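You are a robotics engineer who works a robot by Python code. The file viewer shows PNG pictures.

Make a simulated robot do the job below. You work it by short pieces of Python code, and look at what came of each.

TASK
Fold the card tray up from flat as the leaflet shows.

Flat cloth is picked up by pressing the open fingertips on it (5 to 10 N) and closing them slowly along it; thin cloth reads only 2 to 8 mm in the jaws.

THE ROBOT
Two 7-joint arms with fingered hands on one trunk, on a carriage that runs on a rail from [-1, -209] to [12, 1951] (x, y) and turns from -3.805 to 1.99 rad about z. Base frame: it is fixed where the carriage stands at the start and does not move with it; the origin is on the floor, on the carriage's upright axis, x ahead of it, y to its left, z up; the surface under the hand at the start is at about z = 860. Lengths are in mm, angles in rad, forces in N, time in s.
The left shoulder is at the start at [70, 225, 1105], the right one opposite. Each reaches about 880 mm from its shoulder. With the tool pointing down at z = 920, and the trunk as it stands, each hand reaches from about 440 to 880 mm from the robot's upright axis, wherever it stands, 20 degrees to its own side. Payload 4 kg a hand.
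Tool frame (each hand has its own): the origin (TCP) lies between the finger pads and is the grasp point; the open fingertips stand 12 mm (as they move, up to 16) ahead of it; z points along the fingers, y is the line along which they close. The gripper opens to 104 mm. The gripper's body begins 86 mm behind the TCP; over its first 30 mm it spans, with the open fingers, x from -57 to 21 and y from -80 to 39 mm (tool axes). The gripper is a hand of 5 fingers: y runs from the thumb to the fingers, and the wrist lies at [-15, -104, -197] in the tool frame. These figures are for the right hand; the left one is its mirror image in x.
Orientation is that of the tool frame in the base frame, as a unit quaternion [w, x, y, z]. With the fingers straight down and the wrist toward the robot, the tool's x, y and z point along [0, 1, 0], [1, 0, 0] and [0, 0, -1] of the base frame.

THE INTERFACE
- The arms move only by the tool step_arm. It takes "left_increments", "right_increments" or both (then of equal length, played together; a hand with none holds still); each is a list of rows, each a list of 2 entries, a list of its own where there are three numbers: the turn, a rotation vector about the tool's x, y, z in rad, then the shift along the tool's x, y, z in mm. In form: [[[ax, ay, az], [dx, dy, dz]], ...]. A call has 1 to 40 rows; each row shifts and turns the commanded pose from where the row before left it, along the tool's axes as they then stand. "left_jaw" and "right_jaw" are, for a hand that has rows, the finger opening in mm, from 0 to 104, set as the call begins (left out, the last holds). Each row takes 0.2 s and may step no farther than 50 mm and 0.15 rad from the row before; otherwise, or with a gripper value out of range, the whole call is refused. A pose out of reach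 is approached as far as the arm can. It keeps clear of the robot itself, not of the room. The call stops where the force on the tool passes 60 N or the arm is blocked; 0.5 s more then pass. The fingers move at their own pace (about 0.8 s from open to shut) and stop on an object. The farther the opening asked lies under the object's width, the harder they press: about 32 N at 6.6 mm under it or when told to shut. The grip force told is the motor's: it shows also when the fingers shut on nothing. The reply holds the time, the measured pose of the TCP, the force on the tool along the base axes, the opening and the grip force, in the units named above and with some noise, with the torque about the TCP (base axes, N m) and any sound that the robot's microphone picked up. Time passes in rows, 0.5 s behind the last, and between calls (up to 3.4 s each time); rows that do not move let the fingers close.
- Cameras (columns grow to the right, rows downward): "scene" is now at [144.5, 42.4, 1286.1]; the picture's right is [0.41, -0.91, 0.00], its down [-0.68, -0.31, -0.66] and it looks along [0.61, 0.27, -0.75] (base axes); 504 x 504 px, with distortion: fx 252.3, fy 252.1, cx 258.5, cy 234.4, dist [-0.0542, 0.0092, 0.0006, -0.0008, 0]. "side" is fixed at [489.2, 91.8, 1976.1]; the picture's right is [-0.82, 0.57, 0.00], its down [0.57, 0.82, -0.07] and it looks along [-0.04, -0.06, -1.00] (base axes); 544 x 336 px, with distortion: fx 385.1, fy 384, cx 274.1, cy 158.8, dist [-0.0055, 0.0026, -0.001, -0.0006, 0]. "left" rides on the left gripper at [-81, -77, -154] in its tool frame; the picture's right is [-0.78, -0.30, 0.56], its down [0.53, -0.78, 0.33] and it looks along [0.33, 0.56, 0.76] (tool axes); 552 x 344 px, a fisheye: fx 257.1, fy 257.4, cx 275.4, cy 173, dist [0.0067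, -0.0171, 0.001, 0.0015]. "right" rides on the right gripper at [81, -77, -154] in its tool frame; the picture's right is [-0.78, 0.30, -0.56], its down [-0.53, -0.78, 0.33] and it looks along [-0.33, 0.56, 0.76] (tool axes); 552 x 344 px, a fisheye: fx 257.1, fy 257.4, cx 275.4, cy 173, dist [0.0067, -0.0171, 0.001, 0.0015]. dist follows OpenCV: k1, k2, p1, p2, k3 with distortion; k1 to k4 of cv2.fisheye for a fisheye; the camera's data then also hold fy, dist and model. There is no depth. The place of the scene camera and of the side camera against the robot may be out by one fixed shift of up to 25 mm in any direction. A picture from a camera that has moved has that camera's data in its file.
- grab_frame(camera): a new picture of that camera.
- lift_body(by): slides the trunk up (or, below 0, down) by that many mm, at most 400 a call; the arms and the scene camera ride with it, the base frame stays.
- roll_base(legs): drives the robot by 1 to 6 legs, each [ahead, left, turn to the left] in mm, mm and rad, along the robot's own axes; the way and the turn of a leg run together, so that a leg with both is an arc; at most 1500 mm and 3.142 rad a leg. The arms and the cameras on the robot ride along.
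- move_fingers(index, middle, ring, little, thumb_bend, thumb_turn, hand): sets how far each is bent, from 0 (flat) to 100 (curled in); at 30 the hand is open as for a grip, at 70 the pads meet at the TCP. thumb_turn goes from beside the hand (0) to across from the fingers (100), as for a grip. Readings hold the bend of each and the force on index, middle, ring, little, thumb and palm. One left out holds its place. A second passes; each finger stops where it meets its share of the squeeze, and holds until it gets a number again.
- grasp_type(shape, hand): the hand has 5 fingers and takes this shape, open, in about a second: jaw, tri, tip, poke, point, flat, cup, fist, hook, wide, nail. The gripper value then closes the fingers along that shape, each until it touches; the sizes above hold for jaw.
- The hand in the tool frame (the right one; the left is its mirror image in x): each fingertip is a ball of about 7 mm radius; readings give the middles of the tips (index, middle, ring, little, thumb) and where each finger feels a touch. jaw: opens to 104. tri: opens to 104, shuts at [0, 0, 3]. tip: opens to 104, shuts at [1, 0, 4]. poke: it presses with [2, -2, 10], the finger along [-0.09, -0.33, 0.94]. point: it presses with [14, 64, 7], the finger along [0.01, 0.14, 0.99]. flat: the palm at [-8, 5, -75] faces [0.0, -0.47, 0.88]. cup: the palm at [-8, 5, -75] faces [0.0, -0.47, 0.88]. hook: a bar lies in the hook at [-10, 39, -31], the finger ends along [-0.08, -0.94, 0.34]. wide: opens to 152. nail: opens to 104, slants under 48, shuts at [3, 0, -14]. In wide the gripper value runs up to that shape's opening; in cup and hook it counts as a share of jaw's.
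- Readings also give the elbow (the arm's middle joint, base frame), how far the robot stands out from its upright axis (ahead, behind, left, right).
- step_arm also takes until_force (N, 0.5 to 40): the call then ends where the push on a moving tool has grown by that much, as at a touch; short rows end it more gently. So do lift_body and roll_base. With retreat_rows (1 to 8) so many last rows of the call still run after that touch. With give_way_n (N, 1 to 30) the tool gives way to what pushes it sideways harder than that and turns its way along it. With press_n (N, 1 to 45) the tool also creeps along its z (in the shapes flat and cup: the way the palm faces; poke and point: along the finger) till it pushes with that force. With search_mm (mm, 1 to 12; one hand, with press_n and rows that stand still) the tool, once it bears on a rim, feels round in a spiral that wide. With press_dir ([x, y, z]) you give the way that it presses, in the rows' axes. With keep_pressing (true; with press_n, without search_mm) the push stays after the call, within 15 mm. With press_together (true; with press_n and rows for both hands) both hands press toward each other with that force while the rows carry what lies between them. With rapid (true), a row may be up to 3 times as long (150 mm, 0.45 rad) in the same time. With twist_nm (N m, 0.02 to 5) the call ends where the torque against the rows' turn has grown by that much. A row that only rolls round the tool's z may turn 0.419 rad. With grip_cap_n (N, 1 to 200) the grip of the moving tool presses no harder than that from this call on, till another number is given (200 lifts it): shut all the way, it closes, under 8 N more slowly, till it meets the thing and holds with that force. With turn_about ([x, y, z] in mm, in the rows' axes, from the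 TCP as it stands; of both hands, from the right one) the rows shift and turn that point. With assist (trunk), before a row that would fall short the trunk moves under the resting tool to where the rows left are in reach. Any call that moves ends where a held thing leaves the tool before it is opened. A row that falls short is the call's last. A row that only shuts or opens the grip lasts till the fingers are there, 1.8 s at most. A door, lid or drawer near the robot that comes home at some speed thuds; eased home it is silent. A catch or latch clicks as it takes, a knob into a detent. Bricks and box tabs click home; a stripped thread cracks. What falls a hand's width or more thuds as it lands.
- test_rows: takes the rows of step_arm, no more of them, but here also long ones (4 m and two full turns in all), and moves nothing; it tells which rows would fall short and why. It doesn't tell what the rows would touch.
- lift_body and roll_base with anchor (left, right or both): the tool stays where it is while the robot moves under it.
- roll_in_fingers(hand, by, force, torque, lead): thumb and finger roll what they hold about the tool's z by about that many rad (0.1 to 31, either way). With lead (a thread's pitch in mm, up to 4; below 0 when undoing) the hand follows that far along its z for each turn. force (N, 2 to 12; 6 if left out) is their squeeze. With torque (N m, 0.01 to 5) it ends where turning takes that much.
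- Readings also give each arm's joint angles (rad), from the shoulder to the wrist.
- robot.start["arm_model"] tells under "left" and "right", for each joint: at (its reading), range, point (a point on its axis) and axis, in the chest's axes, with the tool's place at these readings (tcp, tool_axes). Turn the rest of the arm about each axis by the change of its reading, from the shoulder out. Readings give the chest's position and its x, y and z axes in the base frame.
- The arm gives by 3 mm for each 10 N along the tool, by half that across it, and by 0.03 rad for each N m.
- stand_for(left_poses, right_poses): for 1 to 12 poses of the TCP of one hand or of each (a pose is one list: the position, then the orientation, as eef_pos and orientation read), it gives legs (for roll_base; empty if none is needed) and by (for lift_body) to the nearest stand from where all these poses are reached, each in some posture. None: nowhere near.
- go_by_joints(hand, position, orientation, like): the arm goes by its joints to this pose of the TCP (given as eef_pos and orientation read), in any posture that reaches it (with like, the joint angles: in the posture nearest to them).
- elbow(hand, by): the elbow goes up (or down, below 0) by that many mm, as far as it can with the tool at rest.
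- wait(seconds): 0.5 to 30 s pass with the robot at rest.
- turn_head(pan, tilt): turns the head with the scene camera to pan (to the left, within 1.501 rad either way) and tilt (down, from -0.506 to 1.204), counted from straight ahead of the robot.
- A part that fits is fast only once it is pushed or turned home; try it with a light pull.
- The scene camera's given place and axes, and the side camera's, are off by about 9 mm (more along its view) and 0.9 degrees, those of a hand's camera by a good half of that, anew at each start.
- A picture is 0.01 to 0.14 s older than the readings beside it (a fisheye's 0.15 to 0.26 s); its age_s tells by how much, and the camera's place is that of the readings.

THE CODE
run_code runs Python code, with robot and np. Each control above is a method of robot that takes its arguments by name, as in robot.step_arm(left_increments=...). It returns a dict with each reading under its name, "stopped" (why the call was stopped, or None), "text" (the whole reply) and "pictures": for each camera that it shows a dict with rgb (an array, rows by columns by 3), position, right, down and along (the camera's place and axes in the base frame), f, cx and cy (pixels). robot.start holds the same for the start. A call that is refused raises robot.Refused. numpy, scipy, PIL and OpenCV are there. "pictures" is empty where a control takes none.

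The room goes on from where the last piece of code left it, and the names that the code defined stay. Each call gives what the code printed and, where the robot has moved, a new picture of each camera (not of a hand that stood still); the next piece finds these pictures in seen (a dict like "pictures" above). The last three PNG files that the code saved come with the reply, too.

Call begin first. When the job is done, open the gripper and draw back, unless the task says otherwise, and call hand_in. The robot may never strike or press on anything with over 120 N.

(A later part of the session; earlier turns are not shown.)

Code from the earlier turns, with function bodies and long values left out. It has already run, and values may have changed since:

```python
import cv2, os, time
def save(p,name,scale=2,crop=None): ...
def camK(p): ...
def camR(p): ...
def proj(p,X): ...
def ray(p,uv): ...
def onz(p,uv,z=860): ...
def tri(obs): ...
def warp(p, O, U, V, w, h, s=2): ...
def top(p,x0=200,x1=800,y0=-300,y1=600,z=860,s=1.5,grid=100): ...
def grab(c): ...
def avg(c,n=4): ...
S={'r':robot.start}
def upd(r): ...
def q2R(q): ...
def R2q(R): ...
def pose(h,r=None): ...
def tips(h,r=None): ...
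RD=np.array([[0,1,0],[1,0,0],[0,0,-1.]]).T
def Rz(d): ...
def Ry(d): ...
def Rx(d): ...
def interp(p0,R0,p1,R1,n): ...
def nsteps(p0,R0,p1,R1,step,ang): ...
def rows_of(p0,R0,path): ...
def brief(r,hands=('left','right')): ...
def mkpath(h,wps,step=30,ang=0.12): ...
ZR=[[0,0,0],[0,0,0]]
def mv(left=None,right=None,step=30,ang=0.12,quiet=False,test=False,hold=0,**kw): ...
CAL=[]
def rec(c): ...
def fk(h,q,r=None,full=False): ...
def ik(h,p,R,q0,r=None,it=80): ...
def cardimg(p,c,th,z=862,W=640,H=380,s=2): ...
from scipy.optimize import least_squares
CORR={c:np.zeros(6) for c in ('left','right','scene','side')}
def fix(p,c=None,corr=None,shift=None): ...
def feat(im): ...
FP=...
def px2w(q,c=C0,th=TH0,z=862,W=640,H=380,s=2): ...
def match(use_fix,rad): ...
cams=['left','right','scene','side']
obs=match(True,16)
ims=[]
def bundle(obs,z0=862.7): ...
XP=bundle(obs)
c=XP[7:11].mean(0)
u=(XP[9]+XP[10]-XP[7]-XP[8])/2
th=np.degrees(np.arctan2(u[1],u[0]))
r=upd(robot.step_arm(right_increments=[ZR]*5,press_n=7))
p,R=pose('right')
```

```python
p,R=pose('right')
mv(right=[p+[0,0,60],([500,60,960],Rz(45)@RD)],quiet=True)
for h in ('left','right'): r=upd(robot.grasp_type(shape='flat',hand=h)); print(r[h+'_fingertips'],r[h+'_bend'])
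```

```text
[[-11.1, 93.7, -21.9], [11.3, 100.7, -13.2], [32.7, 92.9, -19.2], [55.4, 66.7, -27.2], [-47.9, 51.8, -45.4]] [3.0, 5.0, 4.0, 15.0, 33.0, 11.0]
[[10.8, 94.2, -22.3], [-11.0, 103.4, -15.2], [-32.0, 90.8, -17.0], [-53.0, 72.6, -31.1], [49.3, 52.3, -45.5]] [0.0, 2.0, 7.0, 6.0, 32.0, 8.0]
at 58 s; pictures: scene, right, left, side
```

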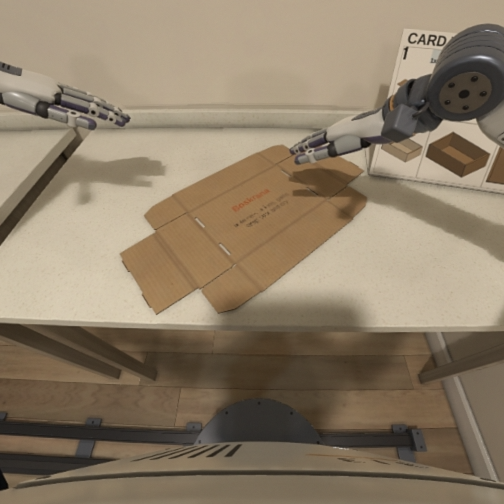

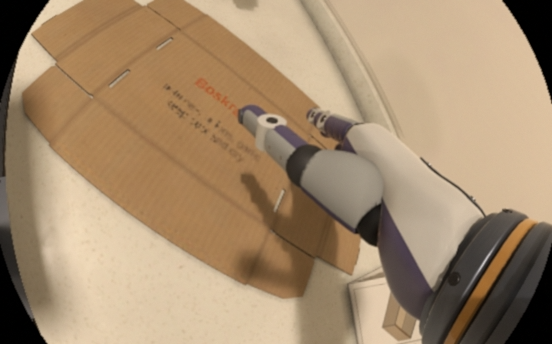

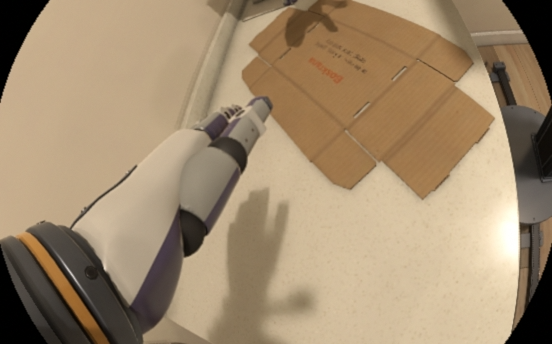

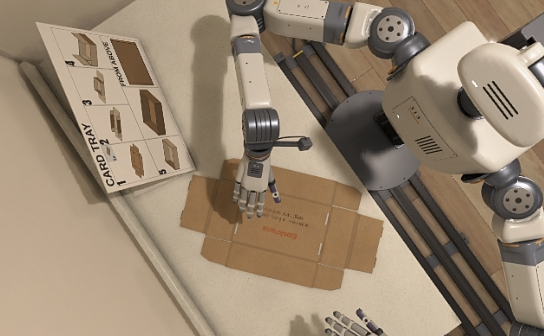

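```python
CARD={'c':np.array([530.8,199.8,860.]),'th':-48.8}
def cw(u,v,z=0,card=None):
    card=card or CARD; return card['c']+Rz(card['th'])@np.array([u,v,z],float)
def at(X,R,t): return (np.array(X,float)-R@np.array(t,float),R)
tl=np.array(S['r']['left_fingertips'][1]); tr=np.array(S['r']['right_fingertips'][1])
RL=Rz(-70)@RD; RR=Rz(45)@RD
mv(left=[at(cw(-90,0,70),RL,tl),at(cw(-90,0,22),RL,tl)],right=[at(cw(90,0,70),RR,tr),at(cw(90,0,22),RR,tr)],hold=1)
for h in ('left','right'):
    p,R=pose(h); mv(**{h:[p+[0,0,-25]]},step=3,until_force=3); print(tips(h))
```

```text
t=60.6 stopped=None
 left: p=[427.0, 364.2, 862.9] q=[-0.003, 0.985, 0.173, 0.002] F=[0.0, -0.7, -1.3] M=[-0.02, 0.01, -0.01] open=0.0 ff=[0.1, 0.0, 0.0, 0.1, 0.0, 0.0]
 right: p=[507.9, 66.4, 867.3] q=[0.001, 0.385, 0.923, -0.003] F=[0.2, 0.1, 0.0] M=[0.01, 0.01, 0.01] open=0.0 ff=[0.0, 0.0, 0.0, 0.1, 0.0, 0.0]
  > left joints allow a turn about the tool's z of: [3.142, -2.618]
  > right joints allow a turn about the tool's z of: [2.443, -3.316]
t=62.8 stopped=stopped in row 8 (left hand): the force on the tool changed by as much as was asked; the commanded pose now lies on the row's line, as far along as the tool got
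 left: p=[428.1, 361.7, 847.5] q=[0.003, 0.985, 0.171, 0.003] F=[-0.8, -0.6, 1.0] M=[-0.11, -0.05, 0.0] open=0.0 ff=[0.0, 1.4, 0.1, 0.0, 0.1, 0.0]
  > left_touch: [-, [11.2, 107.3, -13.7], -, -, -]
  > left joints allow a turn about the tool's z of: [3.142, -2.618]
  > stopped in row 8 (left hand): the force on the tool changed by as much as was asked; the commanded pose now lies on the row's line, as far along as the tool got
[[450.53 267.52 872.62]
 [474.22 264.92 867.99]
 [491.52 282.09 872.73]
 [504.57 309.57 884.09]
 [409.08 294.27 894.6 ]]
t=65.2 stopped=stopped in row 9 (right hand): the force on the tool changed by as much as was asked; the commanded pose now lies on the row's line, as far along as the tool got
 right: p=[508.1, 66.1, 847.4] q=[0.003, 0.385, 0.923, 0.001] F=[0.6, 0.1, 1.8] M=[0.16, -0.19, -0.03] open=0.0 ff=[0.0, 2.4, 0.0, 0.0, 0.0, 0.0]
  > left_touch: [-, [10.9, 105.9, -12.8], -, -, -]
  > right_touch: [-, [-11.4, 106.9, -15.3], -, -, -]
  > right joints allow a turn about the tool's z of: [2.443, -3.316]
  > stopped in row 9 (right hand): the force on the tool changed by as much as was asked; the commanded pose now lies on the row's line, as far along as the tool got
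[[568.7  141.47 872.95]
 [591.46 133.44 868.49]
 [601.09 112.32 871.87]
 [597.62  78.96 880.36]
 [519.32 135.36 894.54]]
at 65 s; pictures: scene, right, left, side
```

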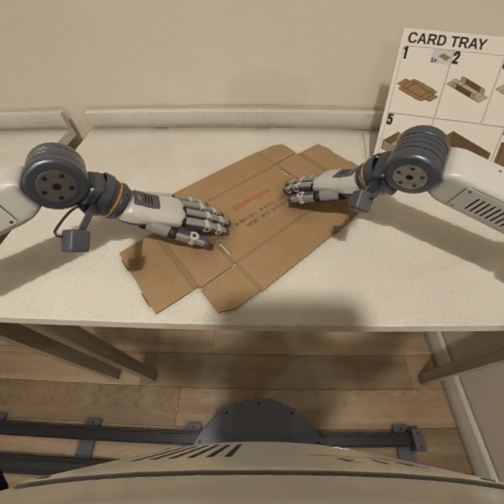

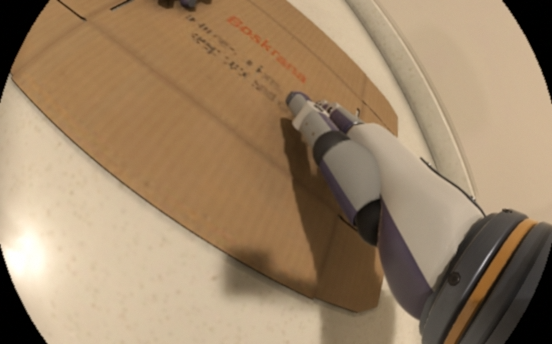

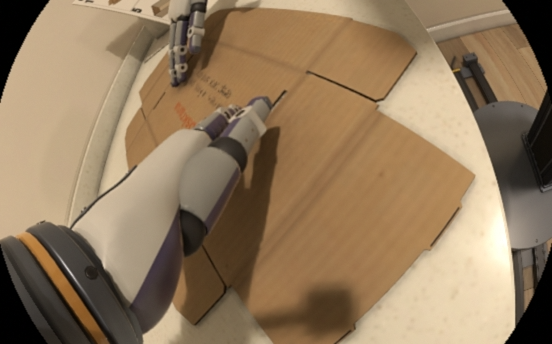

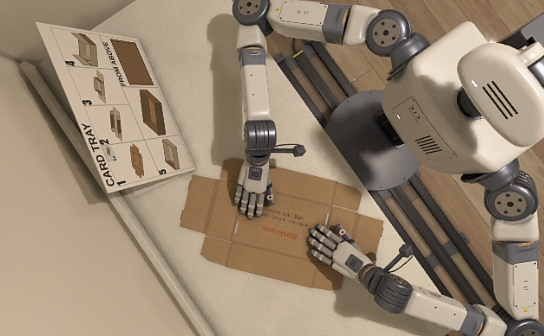

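```python
r=upd(robot.step_arm(left_increments=[ZR]*5,right_increments=[ZR]*5,press_n=5,press_dir=[0,0,1])); brief(r)
pl,_=pose('left');pr,_=pose('right')
mv(left=[pl+[0,50,0]],right=[pr+[0,50,0]],step=5,press_n=5,press_dir=[0,0,1])
```

```text
t=66.5 stopped=None
 left: p=[428.2, 361.5, 845.8] q=[0.006, 0.985, 0.173, 0.004] F=[0.5, -0.1, 4.2] M=[-0.33, -0.15, 0.01] open=0.0 ff=[0.0, 3.5, 0.1, 0.0, 0.0, 0.0]
 right: p=[509.7, 67.9, 847.2] q=[0.005, 0.385, 0.923, 0.004] F=[0.7, -1.1, 3.9] M=[0.32, -0.33, -0.05] open=0.0 ff=[0.0, 4.3, 0.0, 0.0, 0.0, 0.0]
  > left_mean force: [0.51, -0.39, 2.76]
  > left_touch: [-, [9.8, 105.5, -15.1], -, -, -]
  > right_mean force: [0.51, -0.27, 3.45]
  > right_touch: [-, [-10.5, 107.1, -15.4], -, -, -]
  > left joints allow a turn about the tool's z of: [3.142, -2.618]
  > right joints allow a turn about the tool's z of: [2.443, -3.316]
t=69.1 stopped=None
 left: p=[427.1, 410.1, 844.8] q=[0.009, 0.985, 0.171, 0.006] F=[0.4, -1.7, 6.0] M=[-0.51, -0.28, -0.11] open=0.0 ff=[0.1, 5.5, 0.1, 0.0, 0.1, 0.0]
 right: p=[509.7, 117.0, 846.3] q=[0.006, 0.387, 0.922, 0.007] F=[0.0, -2.2, 4.6] M=[0.35, -0.37, -0.18] open=0.0 ff=[0.0, 4.9, 0.0, 0.1, 0.0, 0.1]
  > left_touch: [-, [11.7, 107.2, -15.6], -, -, -]
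  > right_touch: [-, [-10.5, 105.3, -13.8], -, -, -]
  > left joints allow a turn about the tool's z of: [2.967, -2.793]
  > right joints allow a turn about the tool's z of: [2.443, -3.316]
at 69 s; pictures: scene, right, left, side
```

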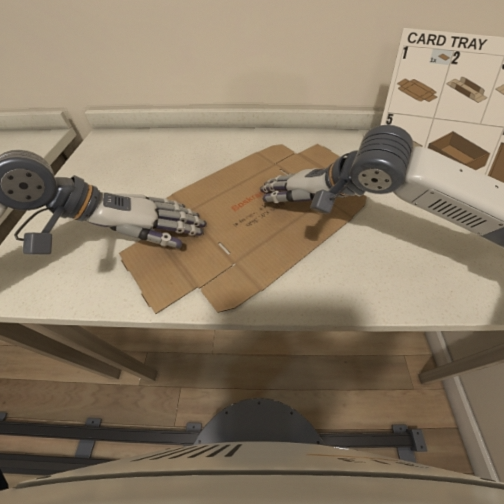

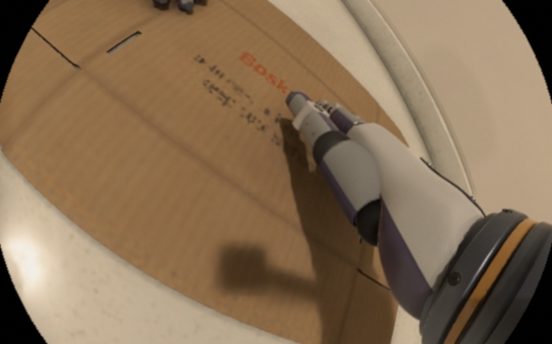

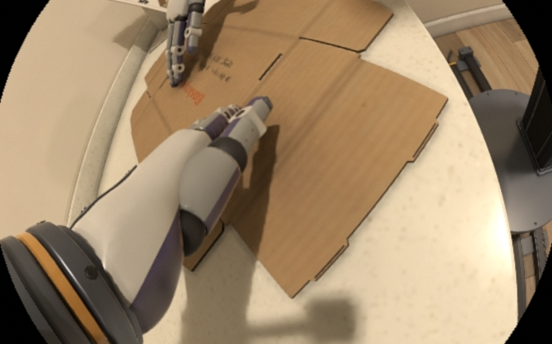

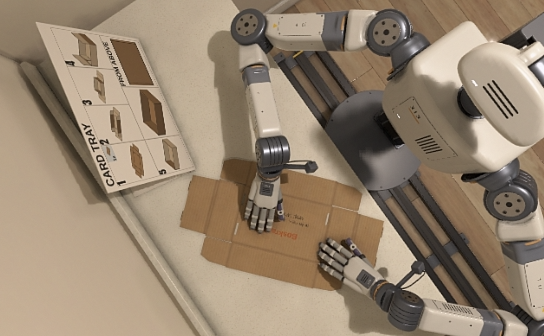

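```python
pl,_=pose('left');pr,_=pose('right')
mv(left=[pl+[0,0,30]],right=[pr+[0,0,30]],quiet=True)
RL=Rz(-70)@Ry(-18)@RD; RR=Rz(45)@Ry(-18)@RD
mv(left=[at(cw(-75,0,40),RL,tl),at(cw(-75,0,25),RL,tl)],right=[at(cw(75,0,40),RR,tr),at(cw(75,0,25),RR,tr)],hold=1)
print(S['r']['left_elbow'],S['r']['right_elbow'])
for h in ('left','right'):
    p,R=pose(h); mv(**{h:[p+[0,0,-25]]},step=3,until_force=3); print(tips(h))
dn=[float(x) for x in RL.T@[0,0,-1]]
r=upd(robot.step_arm(left_increments=[ZR]*5,right_increments=[ZR]*5,press_n=6,press_dir=dn)); brief(r)
pl,_=pose('left');pr,_=pose('right')
mv(left=[pl+[0,30,0]],right=[pr+[0,30,0]],step=5,press_n=6,press_dir=dn)
```

```text
t=71.1 stopped=None
 left: p=[440.6, 340.4, 832.0] q=[0.155, 0.973, 0.171, 0.026] F=[-0.3, 0.2, 0.0] M=[0.0, 0.04, 0.01] open=0.0 ff=[0.0, 0.0, 0.0, 0.0, 0.1, 0.1]
 right: p=[508.0, 86.3, 841.1] q=[0.06, 0.377, 0.913, 0.142] F=[-0.3, -1.0, -0.3] M=[-0.02, 0.01, 0.01] open=0.0 ff=[0.0, 0.0, 0.0, 0.0, 0.0, 0.0]
  > left joints allow a turn about the tool's z of: [3.142, -1.92]
  > right joints allow a turn about the tool's z of: [1.571, -3.491]
[178.2, 724.6, 995.4] [228.8, -303.9, 975.6]
t=73.3 stopped=stopped in row 8 (left hand): the force on the tool changed by as much as was asked; the commanded pose now lies on the row's line, as far along as the tool got
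 left: p=[439.2, 341.0, 817.8] q=[0.157, 0.972, 0.17, 0.027] F=[-0.8, 0.8, 2.0] M=[-0.16, -0.05, 0.06] open=95.9 ff=[0.1, 1.2, 0.0, 0.0, 0.1, 0.0]
  > left_touch: [-, [9.9, 104.9, -15.6], -, -, -]
  > left joints allow a turn about the tool's z of: [3.142, -2.793]
  > stopped in row 8 (left hand): the force on the tool changed by as much as was asked; the commanded pose now lies on the row's line, as far along as the tool got
[[456.76 258.86 870.58]
 [481.55 254.36 870.22]
 [498.76 273.27 871.3 ]
 [510.97 303.08 875.37]
 [414.73 289.94 880.42]]
t=76.0 stopped=stopped in row 9 (right hand): the force on the tool changed by as much as was asked; the commanded pose now lies on the row's line, as far along as the tool got
 right: p=[507.1, 87.4, 817.0] q=[0.063, 0.377, 0.913, 0.142] F=[-0.1, -0.3, 0.4] M=[0.01, 0.0, -0.03] open=0.0 ff=[0.0, 0.1, 0.0, 0.0, 0.0, 0.0]
  > left_touch: [-, [10.8, 103.5, -12.7], -, -, -]
  > right joints allow a turn about the tool's z of: [1.571, -3.491]
  > stopped in row 9 (right hand): the force on the tool changed by as much as was asked; the commanded pose now lies on the row's line, as far along as the tool got
[[558.37 154.66 870.42]
 [581.79 147.68 870.13]
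 [591.12 125.9  870.29]
 [587.41  91.2  872.  ]
 [505.71 144.88 878.96]]
t=77.5 stopped=None
 left: p=[439.1, 341.3, 814.5] q=[0.164, 0.971, 0.17, 0.029] F=[-0.2, 0.4, 3.8] M=[-0.39, -0.18, 0.05] open=0.0 ff=[0.1, 3.6, 0.2, 0.0, 0.1, 0.1]
 right: p=[507.6, 86.7, 813.7] q=[0.065, 0.377, 0.912, 0.148] F=[0.7, -1.5, 5.5] M=[0.35, -0.31, -0.08] open=0.0 ff=[1.7, 2.1, 0.9, 0.0, 0.0, 0.0]
  > left_mean force: [0.46, -0.12, 3.19]
  > left_touch: [-, [10.9, 104.1, -14.4], -, -, -]
  > right_mean force: [0.41, -0.31, 2.91]
  > right_touch: [[12.2, 95.2, -20.1], [-11.1, 105.3, -15.4], [-32.7, 96.2, -18.7], -, -]
  > left joints allow a turn about the tool's z of: [3.142, -2.793]
  > right joints allow a turn about the tool's z of: [1.571, -3.491]
t=79.2 stopped=None
 left: p=[438.7, 368.6, 812.5] q=[0.163, 0.972, 0.168, 0.031] F=[-0.5, -3.5, 6.3] M=[-0.35, -0.25, -0.14] open=0.0 ff=[1.1, 4.1, 1.1, 0.0, 0.1, 0.0]
 right: p=[508.2, 116.4, 813.9] q=[0.068, 0.379, 0.91, 0.153] F=[-0.2, -0.8, 6.4] M=[0.43, -0.39, -0.17] open=0.0 ff=[0.6, 4.2, 0.9, 0.0, 0.1, 0.0]
  > left_touch: [[-11.8, 94.9, -18.8], [10.2, 104.6, -16.2], [32.7, 95.7, -18.6], -, -]
  > right_touch: [[12.1, 95.4, -18.9], [-9.8, 104.8, -14.3], [-32.9, 95.5, -17.5], -, -]
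  > left joints allow a turn about the tool's z of: [2.967, -0.175]
  > right joints allow a turn about the tool's z of: [1.571, -3.665]
at 79 s; pictures: scene, right, left, side
```

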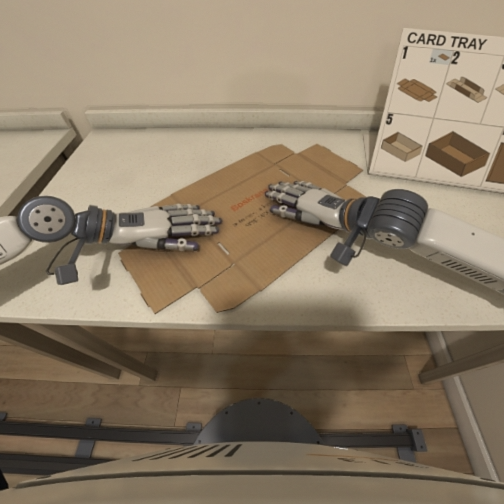

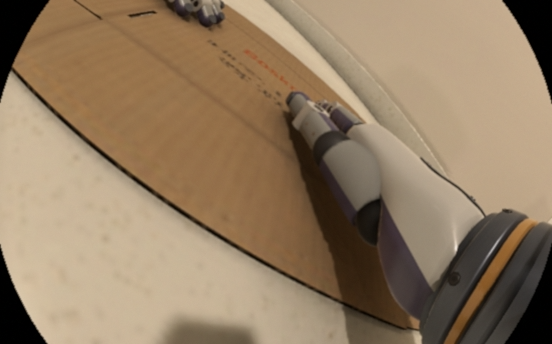

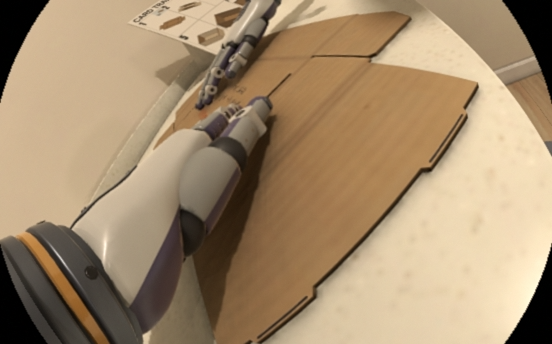

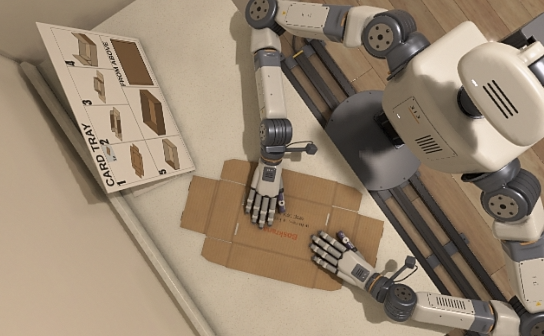

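```python
pl,_=pose('left');pr,_=pose('right')
mv(left=[pl+[0,0,60],([470,380,950],Rz(-49)@RD)],right=[pr+[0,0,60],([520,100,950],Rz(41)@RD)],quiet=True)
r=upd(robot.grasp_type(shape='poke',hand='left')); print(r['left_fingertips'],r['left_bend'])
r=upd(robot.grasp_type(shape='nail',hand='right'))
r=upd(robot.step_arm(right_increments=[ZR]*4,right_jaw=46)); print(r['right_fingertips'],r['right_bend'])
a=avg('scene',3);save(a,'a.png',4,(100,80,400,280))
```

```text
[[-2.1, 5.9, 4.9], [9.7, -4.3, -44.9], [25.3, -6.5, -51.8], [37.5, -7.6, -55.7], [-10.5, 1.3, -39.5]] [67.0, 92.0, 93.0, 92.0, 100.0, 95.0]
[[1.0, 30.5, -14.2], [-9.5, -3.5, -47.5], [-24.3, -8.1, -55.3], [-36.9, -8.0, -61.6], [0.3, -31.1, -15.0]] [61.0, 93.0, 95.0, 96.0, 39.0, 100.0]
at 85 s; pictures: scene, right, left, side, a.png
```

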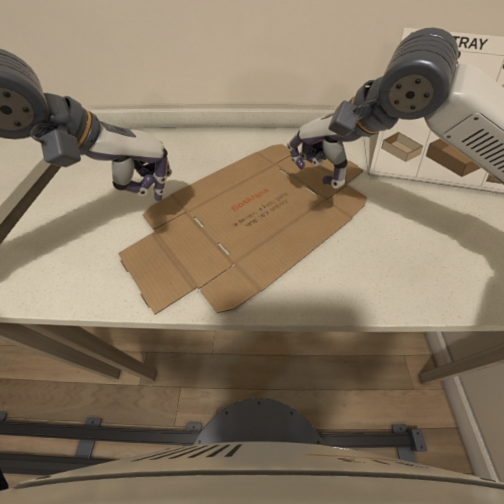

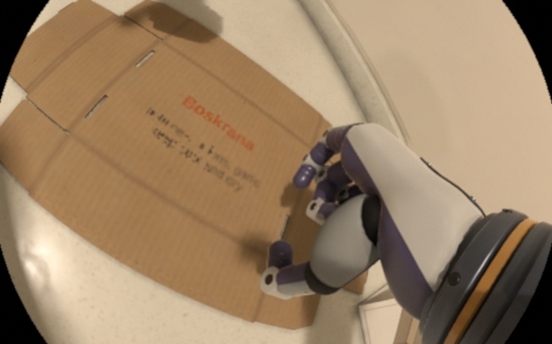

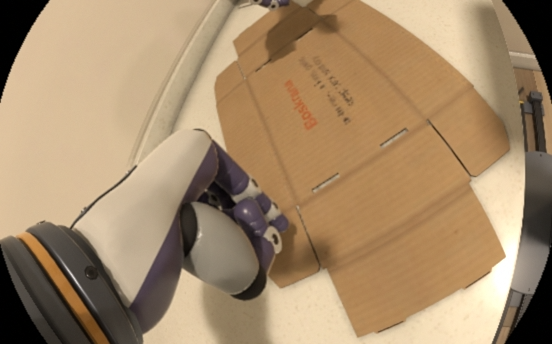

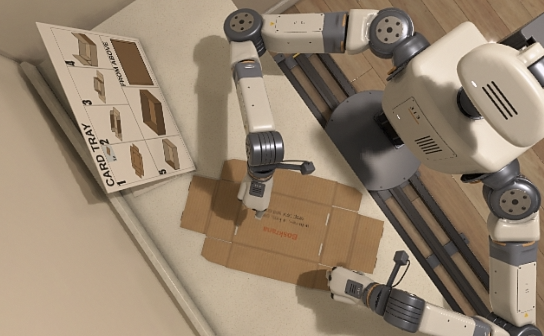

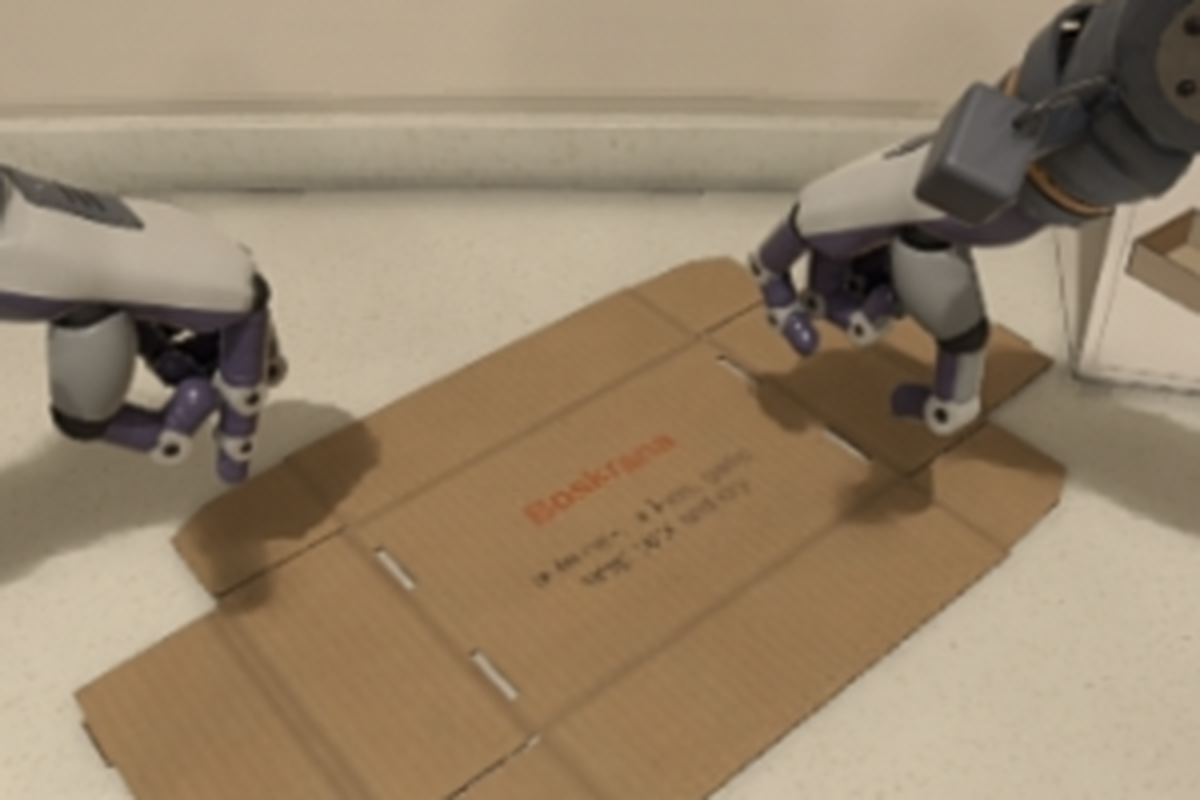

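```python
def Rc(yaw,pitch=0,roll=0,card=None):
    # yaw: direction of tool y measured from card u axis; pitch>0 tips tool y downward
    card=card or CARD
    return Rz(card['th']+yaw)@Ry(pitch)@Rx(roll)@RD
def w2c(X,card=None):
    card=card or CARD; return (np.array(X)-card['c'])@Rz(card['th'])
PKL=np.array([-2,4,11.]);PKR=np.array([2,4,11.])
r=upd(robot.step_arm(right_increments=[ZR]*4,right_jaw=34)); print(r['right_fingertips'])
ti=np.array(r['right_fingertips'][0])
RL=Rc(0); RR=Rc(90,6)
mv(left=[at(cw(-90,0,80),RL,PKL),at(cw(-90,0,12),RL,PKL)],right=[at(cw(25,175,80),RR,ti),at(cw(25,175,22),RR,ti)],hold=1)
p,R=pose('left'); mv(left=[p+[0,0,-20]],step=3,until_force=3)
r=upd(robot.step_arm(left_increments=[ZR]*8,press_n=12,press_dir=[0,0,1],keep_pressing=True)); brief(r,['left'])
p,R=pose('right'); mv(right=[p+[0,0,-22]],step=2,until_force=2.5); print(w2c(tips('right')),w2c(tips('left')))
```

```text
[[2.9, 23.5, -14.4], [-9.5, -3.5, -47.5], [-24.3, -8.1, -55.3], [-36.0, -7.7, -61.2], [2.6, -25.0, -16.1]]
t=89.1 stopped=None
 left: p=[469.8, 271.5, 884.1] q=[-0.001, 0.936, 0.352, -0.002] F=[0.3, -0.6, -0.2] M=[0.0, 0.0, -0.01] open=0.0 ff=[0.1, 0.0, 0.0, 0.0, 0.0, 0.0]
 right: p=[663.4, 278.9, 868.4] q=[-0.02, 0.41, 0.911, -0.049] F=[0.3, 0.1, -0.9] M=[0.02, 0.0, -0.01] open=34.1 ff=[0.0, 0.0, 0.0, 0.0, 0.0, 0.1]
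  > left joints allow a turn about the tool's z of: [1.92, -2.269]
  > right joints allow a turn about the tool's z of: [1.396, -0.698]
t=90.8 stopped=stopped in row 6 (left hand): the force on the tool changed by as much as was asked; the commanded pose now lies on the row's line, as far along as the tool got
 left: p=[470.8, 271.9, 874.8] q=[-0.001, 0.936, 0.352, -0.002] F=[0.2, -0.6, 0.7] M=[-0.01, 0.0, 0.01] open=0.0 ff=[0.6, 0.1, 0.0, 0.0, 0.0, 0.0]
  > left_touch: [[-4.6, 3.0, 11.1], -, -, -, -]
  > left joints allow a turn about the tool's z of: [1.92, -2.269]
  > stopped in row 6 (left hand): the force on the tool changed by as much as was asked; the commanded pose now lies on the row's line, as far along as the tool got
t=92.9 stopped=None
 left: p=[472.1, 269.9, 873.0] q=[0.004, 0.936, 0.352, 0.001] F=[4.0, -2.4, 10.1] M=[-0.08, -0.02, 0.02] open=0.0 ff=[11.2, 0.0, 0.0, 0.1, 0.0, 0.0]
  > left_mean force: [2.23, -0.62, 10.27]
  > left_still pressing with: 12
  > left_touch: [[-5.9, 0.0, 9.5], -, -, -, -]
  > right_mean force: [0.1, -0.08, 0.18]
  > left joints allow a turn about the tool's z of: [1.92, -2.269]
t=95.3 stopped=stopped in row 9 (right hand): the force on the tool changed by as much as was asked; the commanded pose now lies on the row's line, as far along as the tool got
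 right: p=[663.0, 278.8, 854.6] q=[-0.02, 0.41, 0.911, -0.047] F=[0.7, 0.8, 1.7] M=[0.04, -0.05, 0.0] open=33.7 ff=[1.6, 0.0, 0.0, 0.0, 0.0, 0.0]
  > left_still pressing with: 12
  > left_touch: [[-6.9, -10.4, 6.2], -, -, -, -]
  > right_touch: [[4.9, 22.6, -8.1], -, -, -, -]
  > right joints allow a turn about the tool's z of: [1.396, -0.698]
  > stopped in row 9 (right hand): the force on the tool changed by as much as was asked; the commanded pose now lies on the row's line, as far along as the tool got
[[ 24.56 176.33   6.52]
 [ 37.03 152.92  42.23]
 [ 51.83 149.23  50.49]
 [ 63.52 150.3   56.34]
 [ 25.14 128.26  13.16]] [[-103.6    -1.61   12.01]
 [ -97.42   11.79   55.95]
 [ -99.73   26.33   65.09]
 [-102.14   39.45   71.53]
 [ -96.21   -3.24   50.32]]
at 95 s; pictures: scene, right, left, side
```

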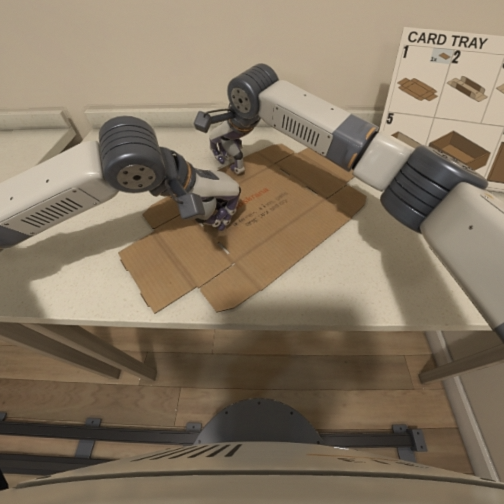

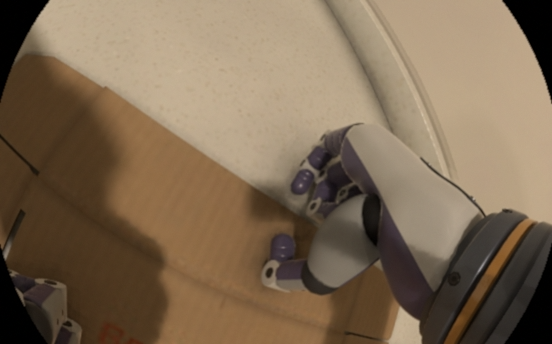

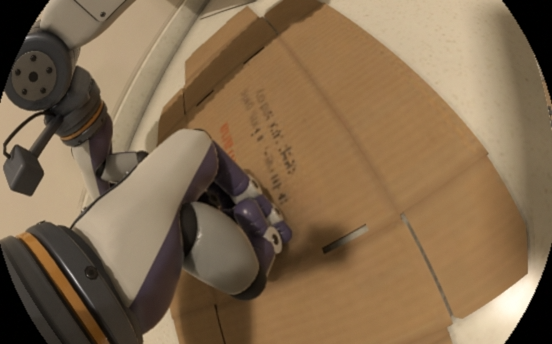

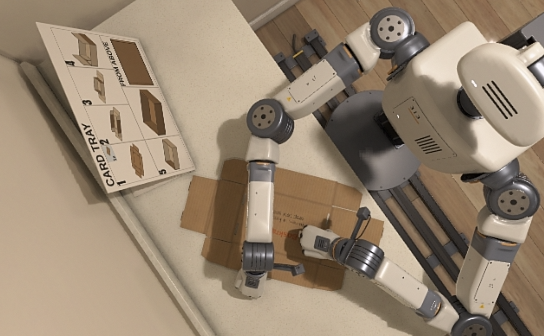

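```python
def st(h,r=None):
    r=r or S['r']; T=w2c(tips(h,r)); F=np.array(r.get(h+'_mean force',r[h+'_contact_force']))@Rz(CARD['th'])
    print(f"{h} tcp={w2c(pose(h,r)[0]).round(1)} idx={T[0].round(1)} thb={T[4].round(1)} F={F.round(1)} ff={r[h+'_finger forces']} touch={r.get(h+'_touch')} {r['stopped'] or ''}")
    for l in r['text'].split('\n'):
        if any(k in l for k in ('sound','heard','click','thud','reach','crack','microphone')): print('   >>',l)
def cv(u,v,z=0): return Rz(CARD['th'])@np.array([u,v,z],float)
for d in (10,6,6,6):
    p,R=pose('right'); r=mv(right=[p+cv(0,-d)],step=2,press_n=3,quiet=True); st('right'); st('left')
    if abs((np.array(r['right_contact_force'])@Rz(CARD['th']))[1])>6: break
```

```text
right tcp=[ 27.1 140.6  -3.6] idx=[ 24.  165.4   8.3] thb=[ 24.5 117.3  15. ] F=[0.2 2.4 3.4] ff=[3.5, 0.0, 0.0, 0.0, 0.0, 0.0] touch=[[5.0, 23.8, -7.2], None, None, None, None] 
left tcp=[-94.    1.3   9.2] idx=[-103.6   -2.6   10.8] thb=[-97.3  -3.9  50.3] F=[-0.  -0.4 10.9] ff=[11.6, 0.0, 0.1, 0.1, 0.1, 0.0] touch=[[-7.0, -7.7, 6.1], None, None, None, None] 
right tcp=[ 26.4 136.4  -3.2] idx=[ 25.5 163.1   6.5] thb=[ 23.9 113.1  15.3] F=[0.6 3.1 2.3] ff=[4.8, 0.0, 0.0, 0.0, 0.0, 0.0] touch=[[2.5, 21.2, -6.7], None, None, None, None] 
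left tcp=[-93.4   1.5   9. ] idx=[-103.    -2.4   10.6] thb=[-96.7  -3.7  50.1] F=[ 1.1 -1.  12. ] ff=[11.4, 0.1, 0.1, 0.1, 0.0, 0.0] touch=[[-7.0, -9.7, 5.9], None, None, None, None] 
right tcp=[ 28.3 130.4  -3.2] idx=[ 27.7 158.2   8.1] thb=[ 25.8 107.2  15.3] F=[2.7 5.6 2. ] ff=[7.1, 0.1, 0.1, 0.0, 0.1, 0.0] touch=[[-0.3, 21.3, -7.8], None, None, None, None] 
left tcp=[-93.5   1.4   8.3] idx=[-104.2   -4.4   11.4] thb=[-96.7  -3.7  49.4] F=[-0.6 -2.  10.5] ff=[10.1, 0.0, 0.0, 0.0, 0.1, 0.1] touch=[[-7.2, -11.7, 4.9], None, None, None, None] 
right tcp=[ 27.8 124.7  -2.5] idx=[ 26.1 150.3   8.9] thb=[ 25.2 101.4  16. ] F=[3.4 8.9 2.4] ff=[9.2, 0.0, 0.0, 0.1, 0.0, 0.1] touch=[[-1.4, 20.1, -8.4], None, None, None, None] 
left tcp=[-94.1   0.3   7.9] idx=[-105.1   -4.6   12.3] thb=[-97.4  -4.9  49. ] F=[-2.2 -3.8 12.2] ff=[12.0, 0.1, 0.0, 0.1, 0.0, 0.1] touch=[[-8.0, -10.8, 6.0], None, None, None, None]
at 101 s; pictures: scene, right, side
```

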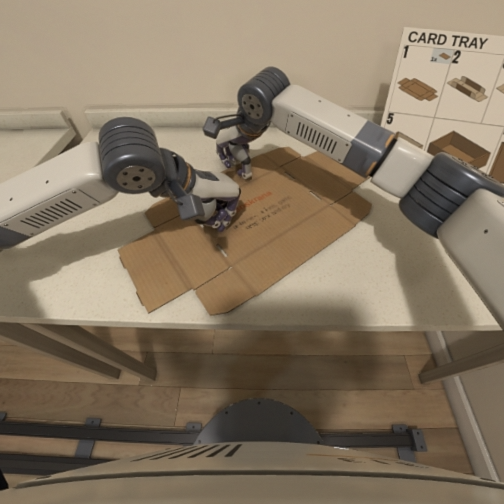

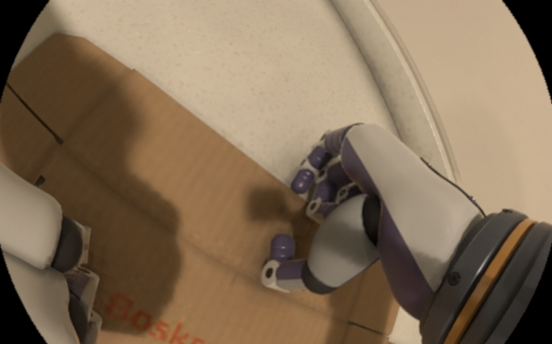

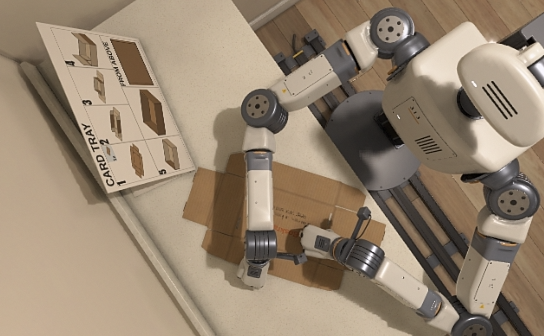

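```python
p,R=pose('right'); mv(right=[p+cv(0,10,3),p+cv(0,10,80)],step=10,quiet=True)
pl,_=pose('left');pr,_=pose('right')
mv(left=[pl+[0,0,80],([480,480,1000],Rz(-60)@RD)],right=[([480,100,1100],Rz(70)@RD)],quiet=True)
r=upd(robot.turn_head(pan=0,tilt=0.5))
mv(right=[([340,190,1190],Rz(90)@Rx(0)@RD)],test=True)
```

```text
every row is in reach
right fingertips at the last pose, as now bent (base frame): [[338.0, 214.0, 1204.0], [350.0, 186.0, 1237.0], [366.0, 183.0, 1246.0], [377.0, 182.0, 1252.0], [339.0, 165.0, 1205.0]]
at 109 s; pictures: scene, right, left, side
```

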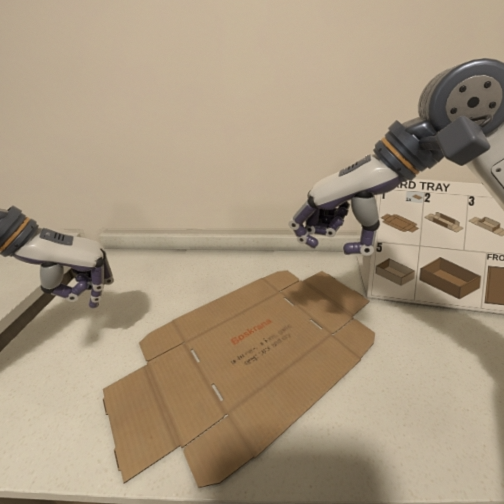

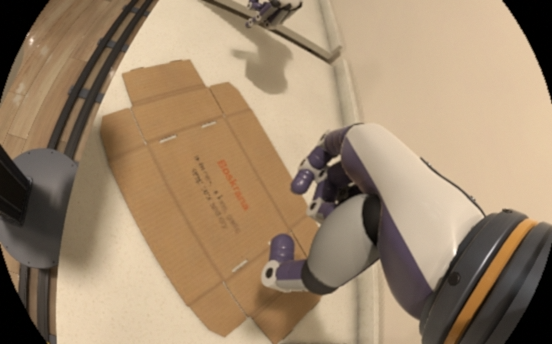

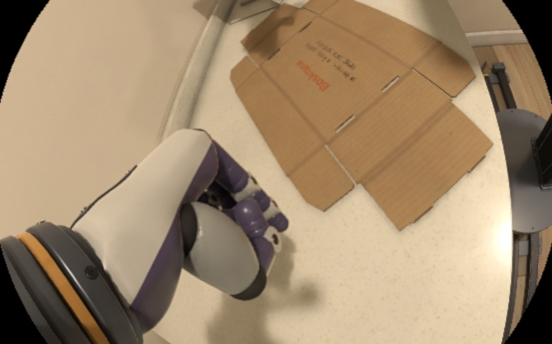

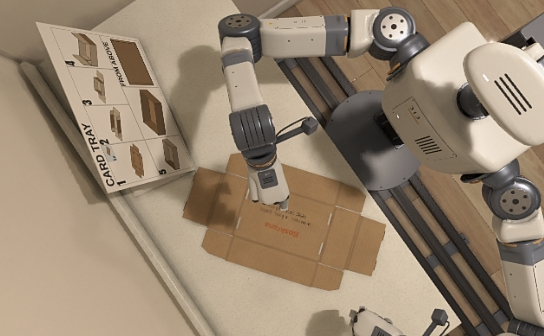

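```python
r=upd(robot.turn_head(pan=0,tilt=0.25))
mv(right=[([310,195,1255],Rz(90)@RD)],hold=1)
ims=[]
for o in (46,34,20):
    r=upd(robot.step_arm(right_increments=[ZR]*4,right_jaw=o)); print(o,r['right_fingertips'])
    a=fix(avg('scene',5),'scene'); p,R=pose('right')
    im=warp(a,p+R@[2,60,-50],-R[:,1],R[:,2],120,60,7).copy()
    for k in (0,4):
        t=r['right_fingertips'][k]; cv2.drawMarker(im,(int((60-t[1])*7),int((t[2]+50)*7)),(255,0,0),cv2.MARKER_CROSS,8,1)
    ims.append(im)
save(np.vstack(ims),'a.png',1)
```

```text
t=112.2 stopped=None
 right: p=[311.6, 195.9, 1257.6] q=[0.001, -0.001, 1.0, 0.003] F=[0.4, -0.7, -0.5] M=[0.01, -0.01, 0.0] open=33.9 ff=[0.0, 0.1, 0.1, 0.0, 0.1, 0.0]
  > right joints allow a turn about the tool's z of: [2.618, -1.396]
46 [[1.1, 30.4, -14.2], [-9.5, -3.5, -47.5], [-24.3, -8.1, -55.3], [-36.0, -7.7, -61.2], [0.9, -31.5, -13.0]]
34 [[2.4, 23.9, -13.8], [-9.5, -3.5, -47.5], [-25.2, -6.6, -54.9], [-36.9, -8.3, -60.8], [1.7, -24.6, -14.9]]
20 [[2.4, 17.9, -14.4], [-9.5, -3.5, -47.5], [-25.2, -6.6, -54.9], [-36.0, -7.8, -62.3], [2.6, -17.8, -15.6]]
at 117 s; pictures: scene, right, side, a.png
```

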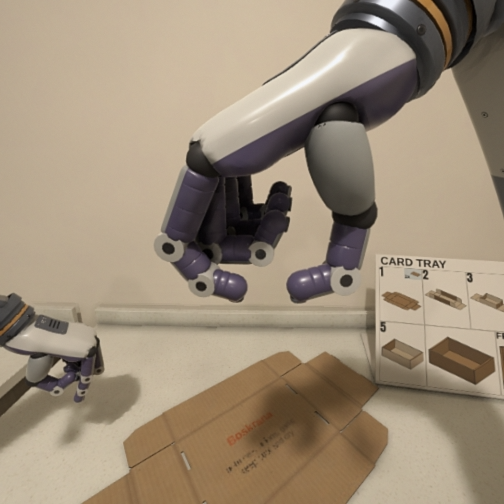

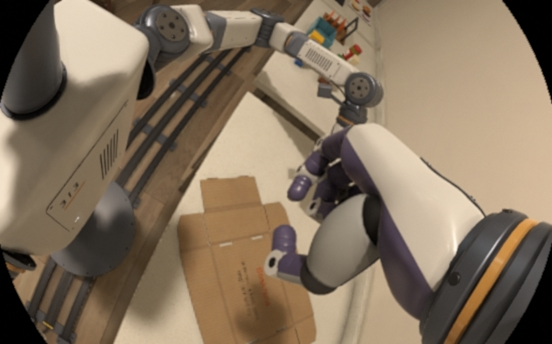

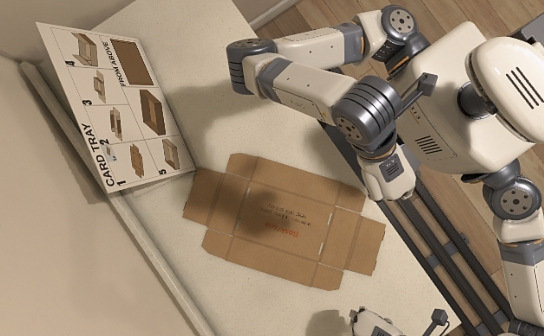

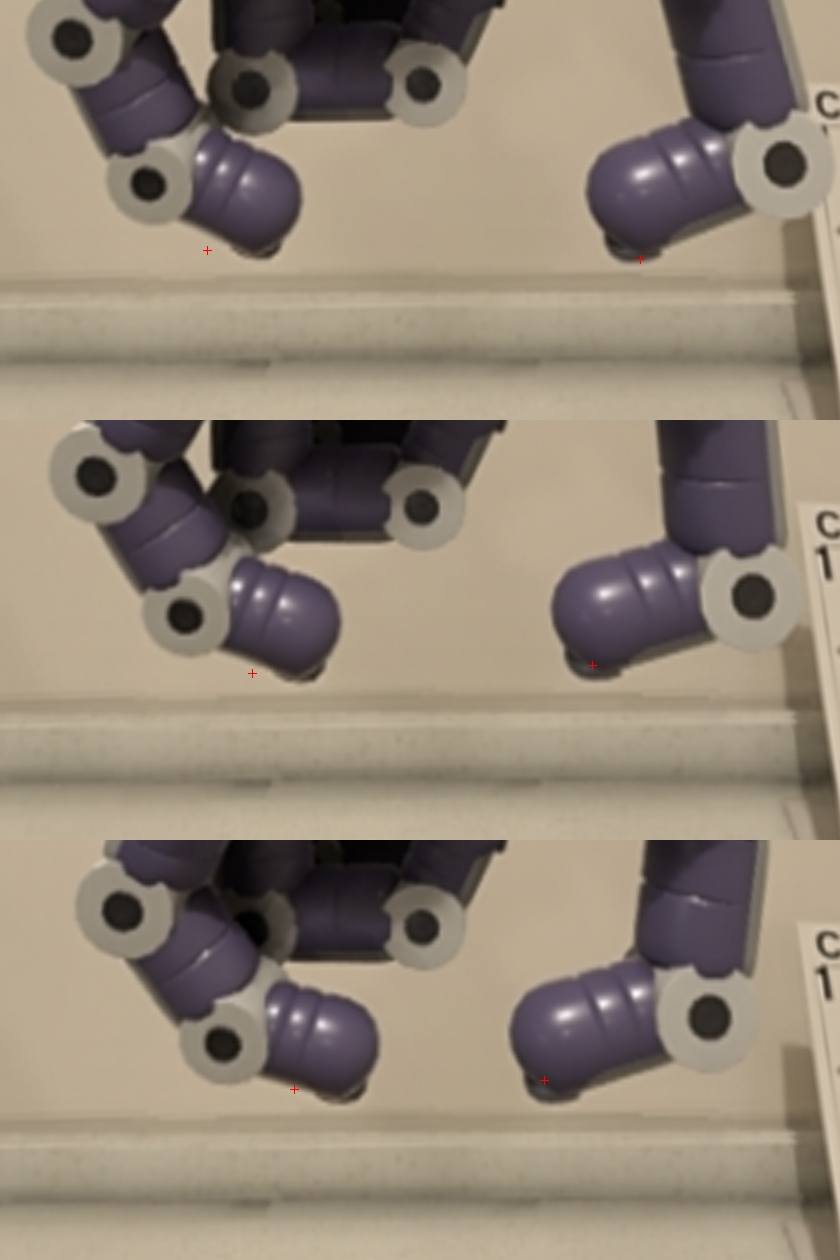

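```python
A,B,HW,EL,HE,SP,IL=125.3,81.5,71.5,76,75,9,69
def panels(s):
    # s: angles deg: far,near,eRF,eRN,eLF,eLN,endR,endL,inR,inL ; card frame, z of mid-plane 1.5
    g=lambda k:np.radians(s.get(k,0)); out={}
    out['base']=np.array([[-A,-B,0],[A,-B,0],[A,B,0],[-A,B,0.]])
    for nm,sv in (('far',1),('near',-1)):
        a=g(nm); d=np.array([0,sv*np.cos(a),np.sin(a)]); n=np.array([0,-sv*np.sin(a),np.cos(a)])
        o=np.array([0,sv*B,0.]); U=np.array([1.,0,0])
        out[nm]=np.array([o-A*U,o+A*U,o+A*U+HW*d,o-A*U+HW*d])
        for e,su in (('R',1),('L',-1)):
            k='e'+e+nm[0].upper(); b=g(k); w=su*U*np.cos(b)+n*np.sin(b); oo=o+su*A*U
            out[k]=np.array([oo+2*d,oo+2*d+EL*w,oo+54*d+EL*w,oo+67*d+50*w,oo+69.5*d])
    V=np.array([0,1.,0])
    for e,su in (('R',1),('L',-1)):
        a=g('end'+e); b=g('in'+e); D=lambda a:np.array([su*np.cos(a),0,np.sin(a)])
        o=np.array([su*(A+1.5),0,0]); o1=o+HE*D(a); o2=o1+SP*D(a+b/2); o3=o2+(IL-1.5)*D(a+b)
        out['end'+e]=np.array([o-81*V,o+81*V,o1+81*V,o1-81*V])
        out['in'+e]=np.array([o2-78.5*V,o2+78.5*V,o3+75*V,o3-75*V])
        for sv in (1,-1):
            out[f'slot{e}{sv}']=np.array([[su*(121.4+i),sv*43+j,0] for i,j in ((-2.5,-17),(2.5,-17),(2.5,17),(-2.5,17))])
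    return {k:v+[0,0,2.5] for k,v in out.items()}
ST={}
def c2w(X,card=None):
    card=card or CARD; return card['c']+np.asarray(X,float)@Rz(card['th']).T
def draw(p,s=None,card=None,scale=2,crop=None):
    im=cv2.resize(p['rgb'],None,fx=scale,fy=scale,interpolation=cv2.INTER_CUBIC)
    for k,P in panels(ST if s is None else s).items():
        Q=np.vstack([np.linspace(P[i],P[(i+1)%len(P)],8) for i in range(len(P))])
        q=(proj(p,c2w(Q,card))+0.5)*scale-0.5
        cv2.polylines(im,[np.clip(q*16,-1e6,1e6).astype(np.int32)],True,(0,255,255),1,cv2.LINE_AA,4)
    if crop: im=im[int(crop[1]*scale):int(crop[3]*scale),int(crop[0]*scale):int(crop[2]*scale)]
    return im
def shot(c,n=2):
    p=avg(c,n); p['cam']=c; return fix(p)
def classes(p):
    im=cv2.GaussianBlur(p['rgb'].astype(np.float32),(0,0),0.6)+1
    rb=im[...,0]/im[...,2]; return rb,im
REFC=(530.76,199.75);REFT=-48.8
REF=cardimg(fix(CAL[9]),REFC,REFT,z=862.7,W=600,H=340,s=1)
def hp(im):
    g=np.log(im.astype(np.float32)+8); return np.dstack([cv2.GaussianBlur(g[...,k],(0,0),1.5)-cv2.GaussianBlur(g[...,k],(0,0),6) for k in (1,2)])
def locate(p,W=600,H=340,rad=25,angs=np.arange(-8,8.1,1)):
    T=hp(REF)[170-H//2+5:170+H//2-5,300-W//2+5:300+W//2-5]
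    best=None
    for rnd in range(2):
        for da in angs:
            th=CARD['th']+da
            im=hp(cardimg(p,CARD['c'],th,z=862.7,W=W-10+2*rad,H=H-10+2*rad,s=1))
            m=cv2.matchTemplate(np.clip(im,-.12,.12),np.clip(T,-.12,.12),cv2.TM_CCOEFF_NORMED); _,v,_,l=cv2.minMaxLoc(m)
            if best is None or v>best[0]: best=(v,th,CARD['c']+Rz(th)@[l[0]-rad,rad-l[1],0],da)
        angs=best[3]+np.arange(-.75,.8,.25)
    return best[:3]
mv(right=[([450,0,1100],Rz(60)@RD)],quiet=True)
r=upd(robot.turn_head(pan=0,tilt=0.9))
ps={c:shot(c) for c in cams}
for c in cams: print(c,locate(ps[c],angs=np.arange(-10,1,1)))
```

```text
left (0.45074430108070374, np.float64(-52.55), array([518.  , 200.07, 860.  ]))
right (0.5281078815460205, np.float64(-52.55), array([519.21, 198.48, 860.  ]))
scene (0.7099847197532654, np.float64(-52.55), array([519.82, 197.69, 860.  ]))
side (0.6757383346557617, np.float64(-52.55), array([519.82, 197.69, 860.  ]))
at 121 s; pictures: scene, right, side
```

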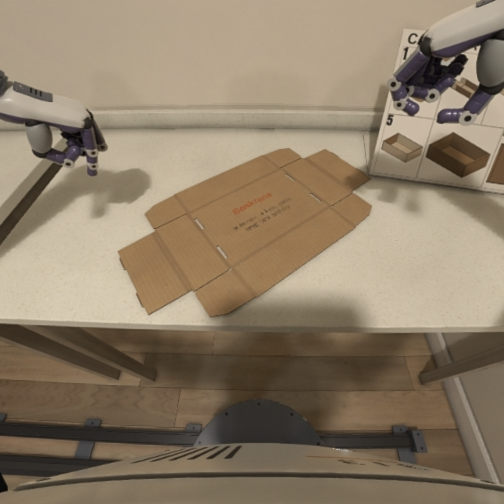

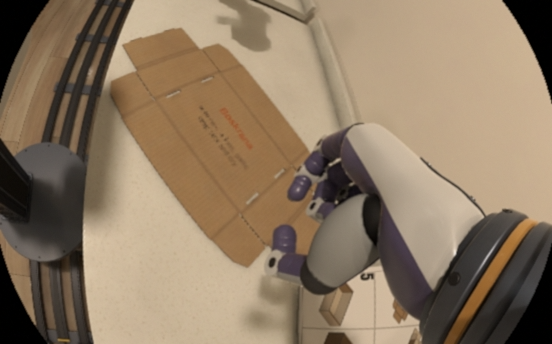

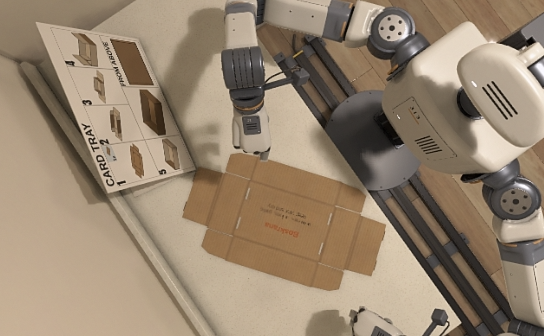

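```python
CARD={'c':np.array([519.5,198.3,860.]),'th':-52.55}
r=upd(robot.grasp_type(shape='poke',hand='right')); print(r['right_fingertips'])
RR=Rz(5)@RD
mv(left=[([480,560,1020],Rz(-60)@RD)],right=[at(cw(218,-97,110),RR,PKR),at(cw(218,-97,14),RR,PKR)],hold=1)
p,R=pose('right'); mv(right=[p+[0,0,-22]],step=2,until_force=2,quiet=True); st('right')
p,R=pose('right'); mv(right=[p+cv(-12,13),p+cv(-12,13)+[-12,45,0]],step=5,press_n=2,press_dir=[0,0,1],quiet=True); st('right')
print(locate(shot('side'),rad=60))
```

```text
[[2.2, 4.1, 4.1], [-9.0, -3.1, -41.1], [-24.9, -7.9, -50.0], [-37.6, -7.8, -56.7], [12.5, 0.2, -36.6]]
t=125.2 stopped=None
 left: p=[480.1, 558.7, 1019.3] q=[0.001, 0.966, 0.258, -0.001] F=[0.0, 0.2, -1.0] M=[-0.03, -0.02, 0.0] open=0.0 ff=[0.0, 0.0, 0.1, 0.1, 0.1, 0.1]
 right: p=[572.1, -36.4, 885.8] q=[-0.001, 0.675, 0.738, -0.001] F=[0.6, 0.1, 0.1] M=[0.01, 0.0, 0.0] open=0.0 ff=[0.1, 0.1, 0.1, 0.0, 0.0, 0.1]
  > left joints allow a turn about the tool's z of: [2.269, -3.491]
  > right joints allow a turn about the tool's z of: [2.269, -3.491]
right tcp=[ 219.8 -100.5   10.5] idx=[218.5 -99.6   7.6] thb=[213.4 -99.   51.5] F=[ 0.4 -0.5  1.4] ff=[0.4, 0.1, 0.1, 0.0, 0.1, 0.0] touch=[[4.4, 2.7, 11.1], None, None, None, None] stopped in row 10 (right hand): the force on the tool changed by as much as was asked; the commanded pose now lies on the row's line, as far along as the tool got
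right tcp=[163.3 -69.   11.1] idx=[161.9 -68.2   8.2] thb=[156.9 -67.5  52.1] F=[-0.2  0.5 -0.1] ff=[0.3, 0.0, 0.0, 0.0, 0.0, 0.0] touch=None 
(0.5062317848205566, np.float64(-52.8), array([510.04, 243.85, 860.  ]))
at 131 s; pictures: scene, right, left, side
```

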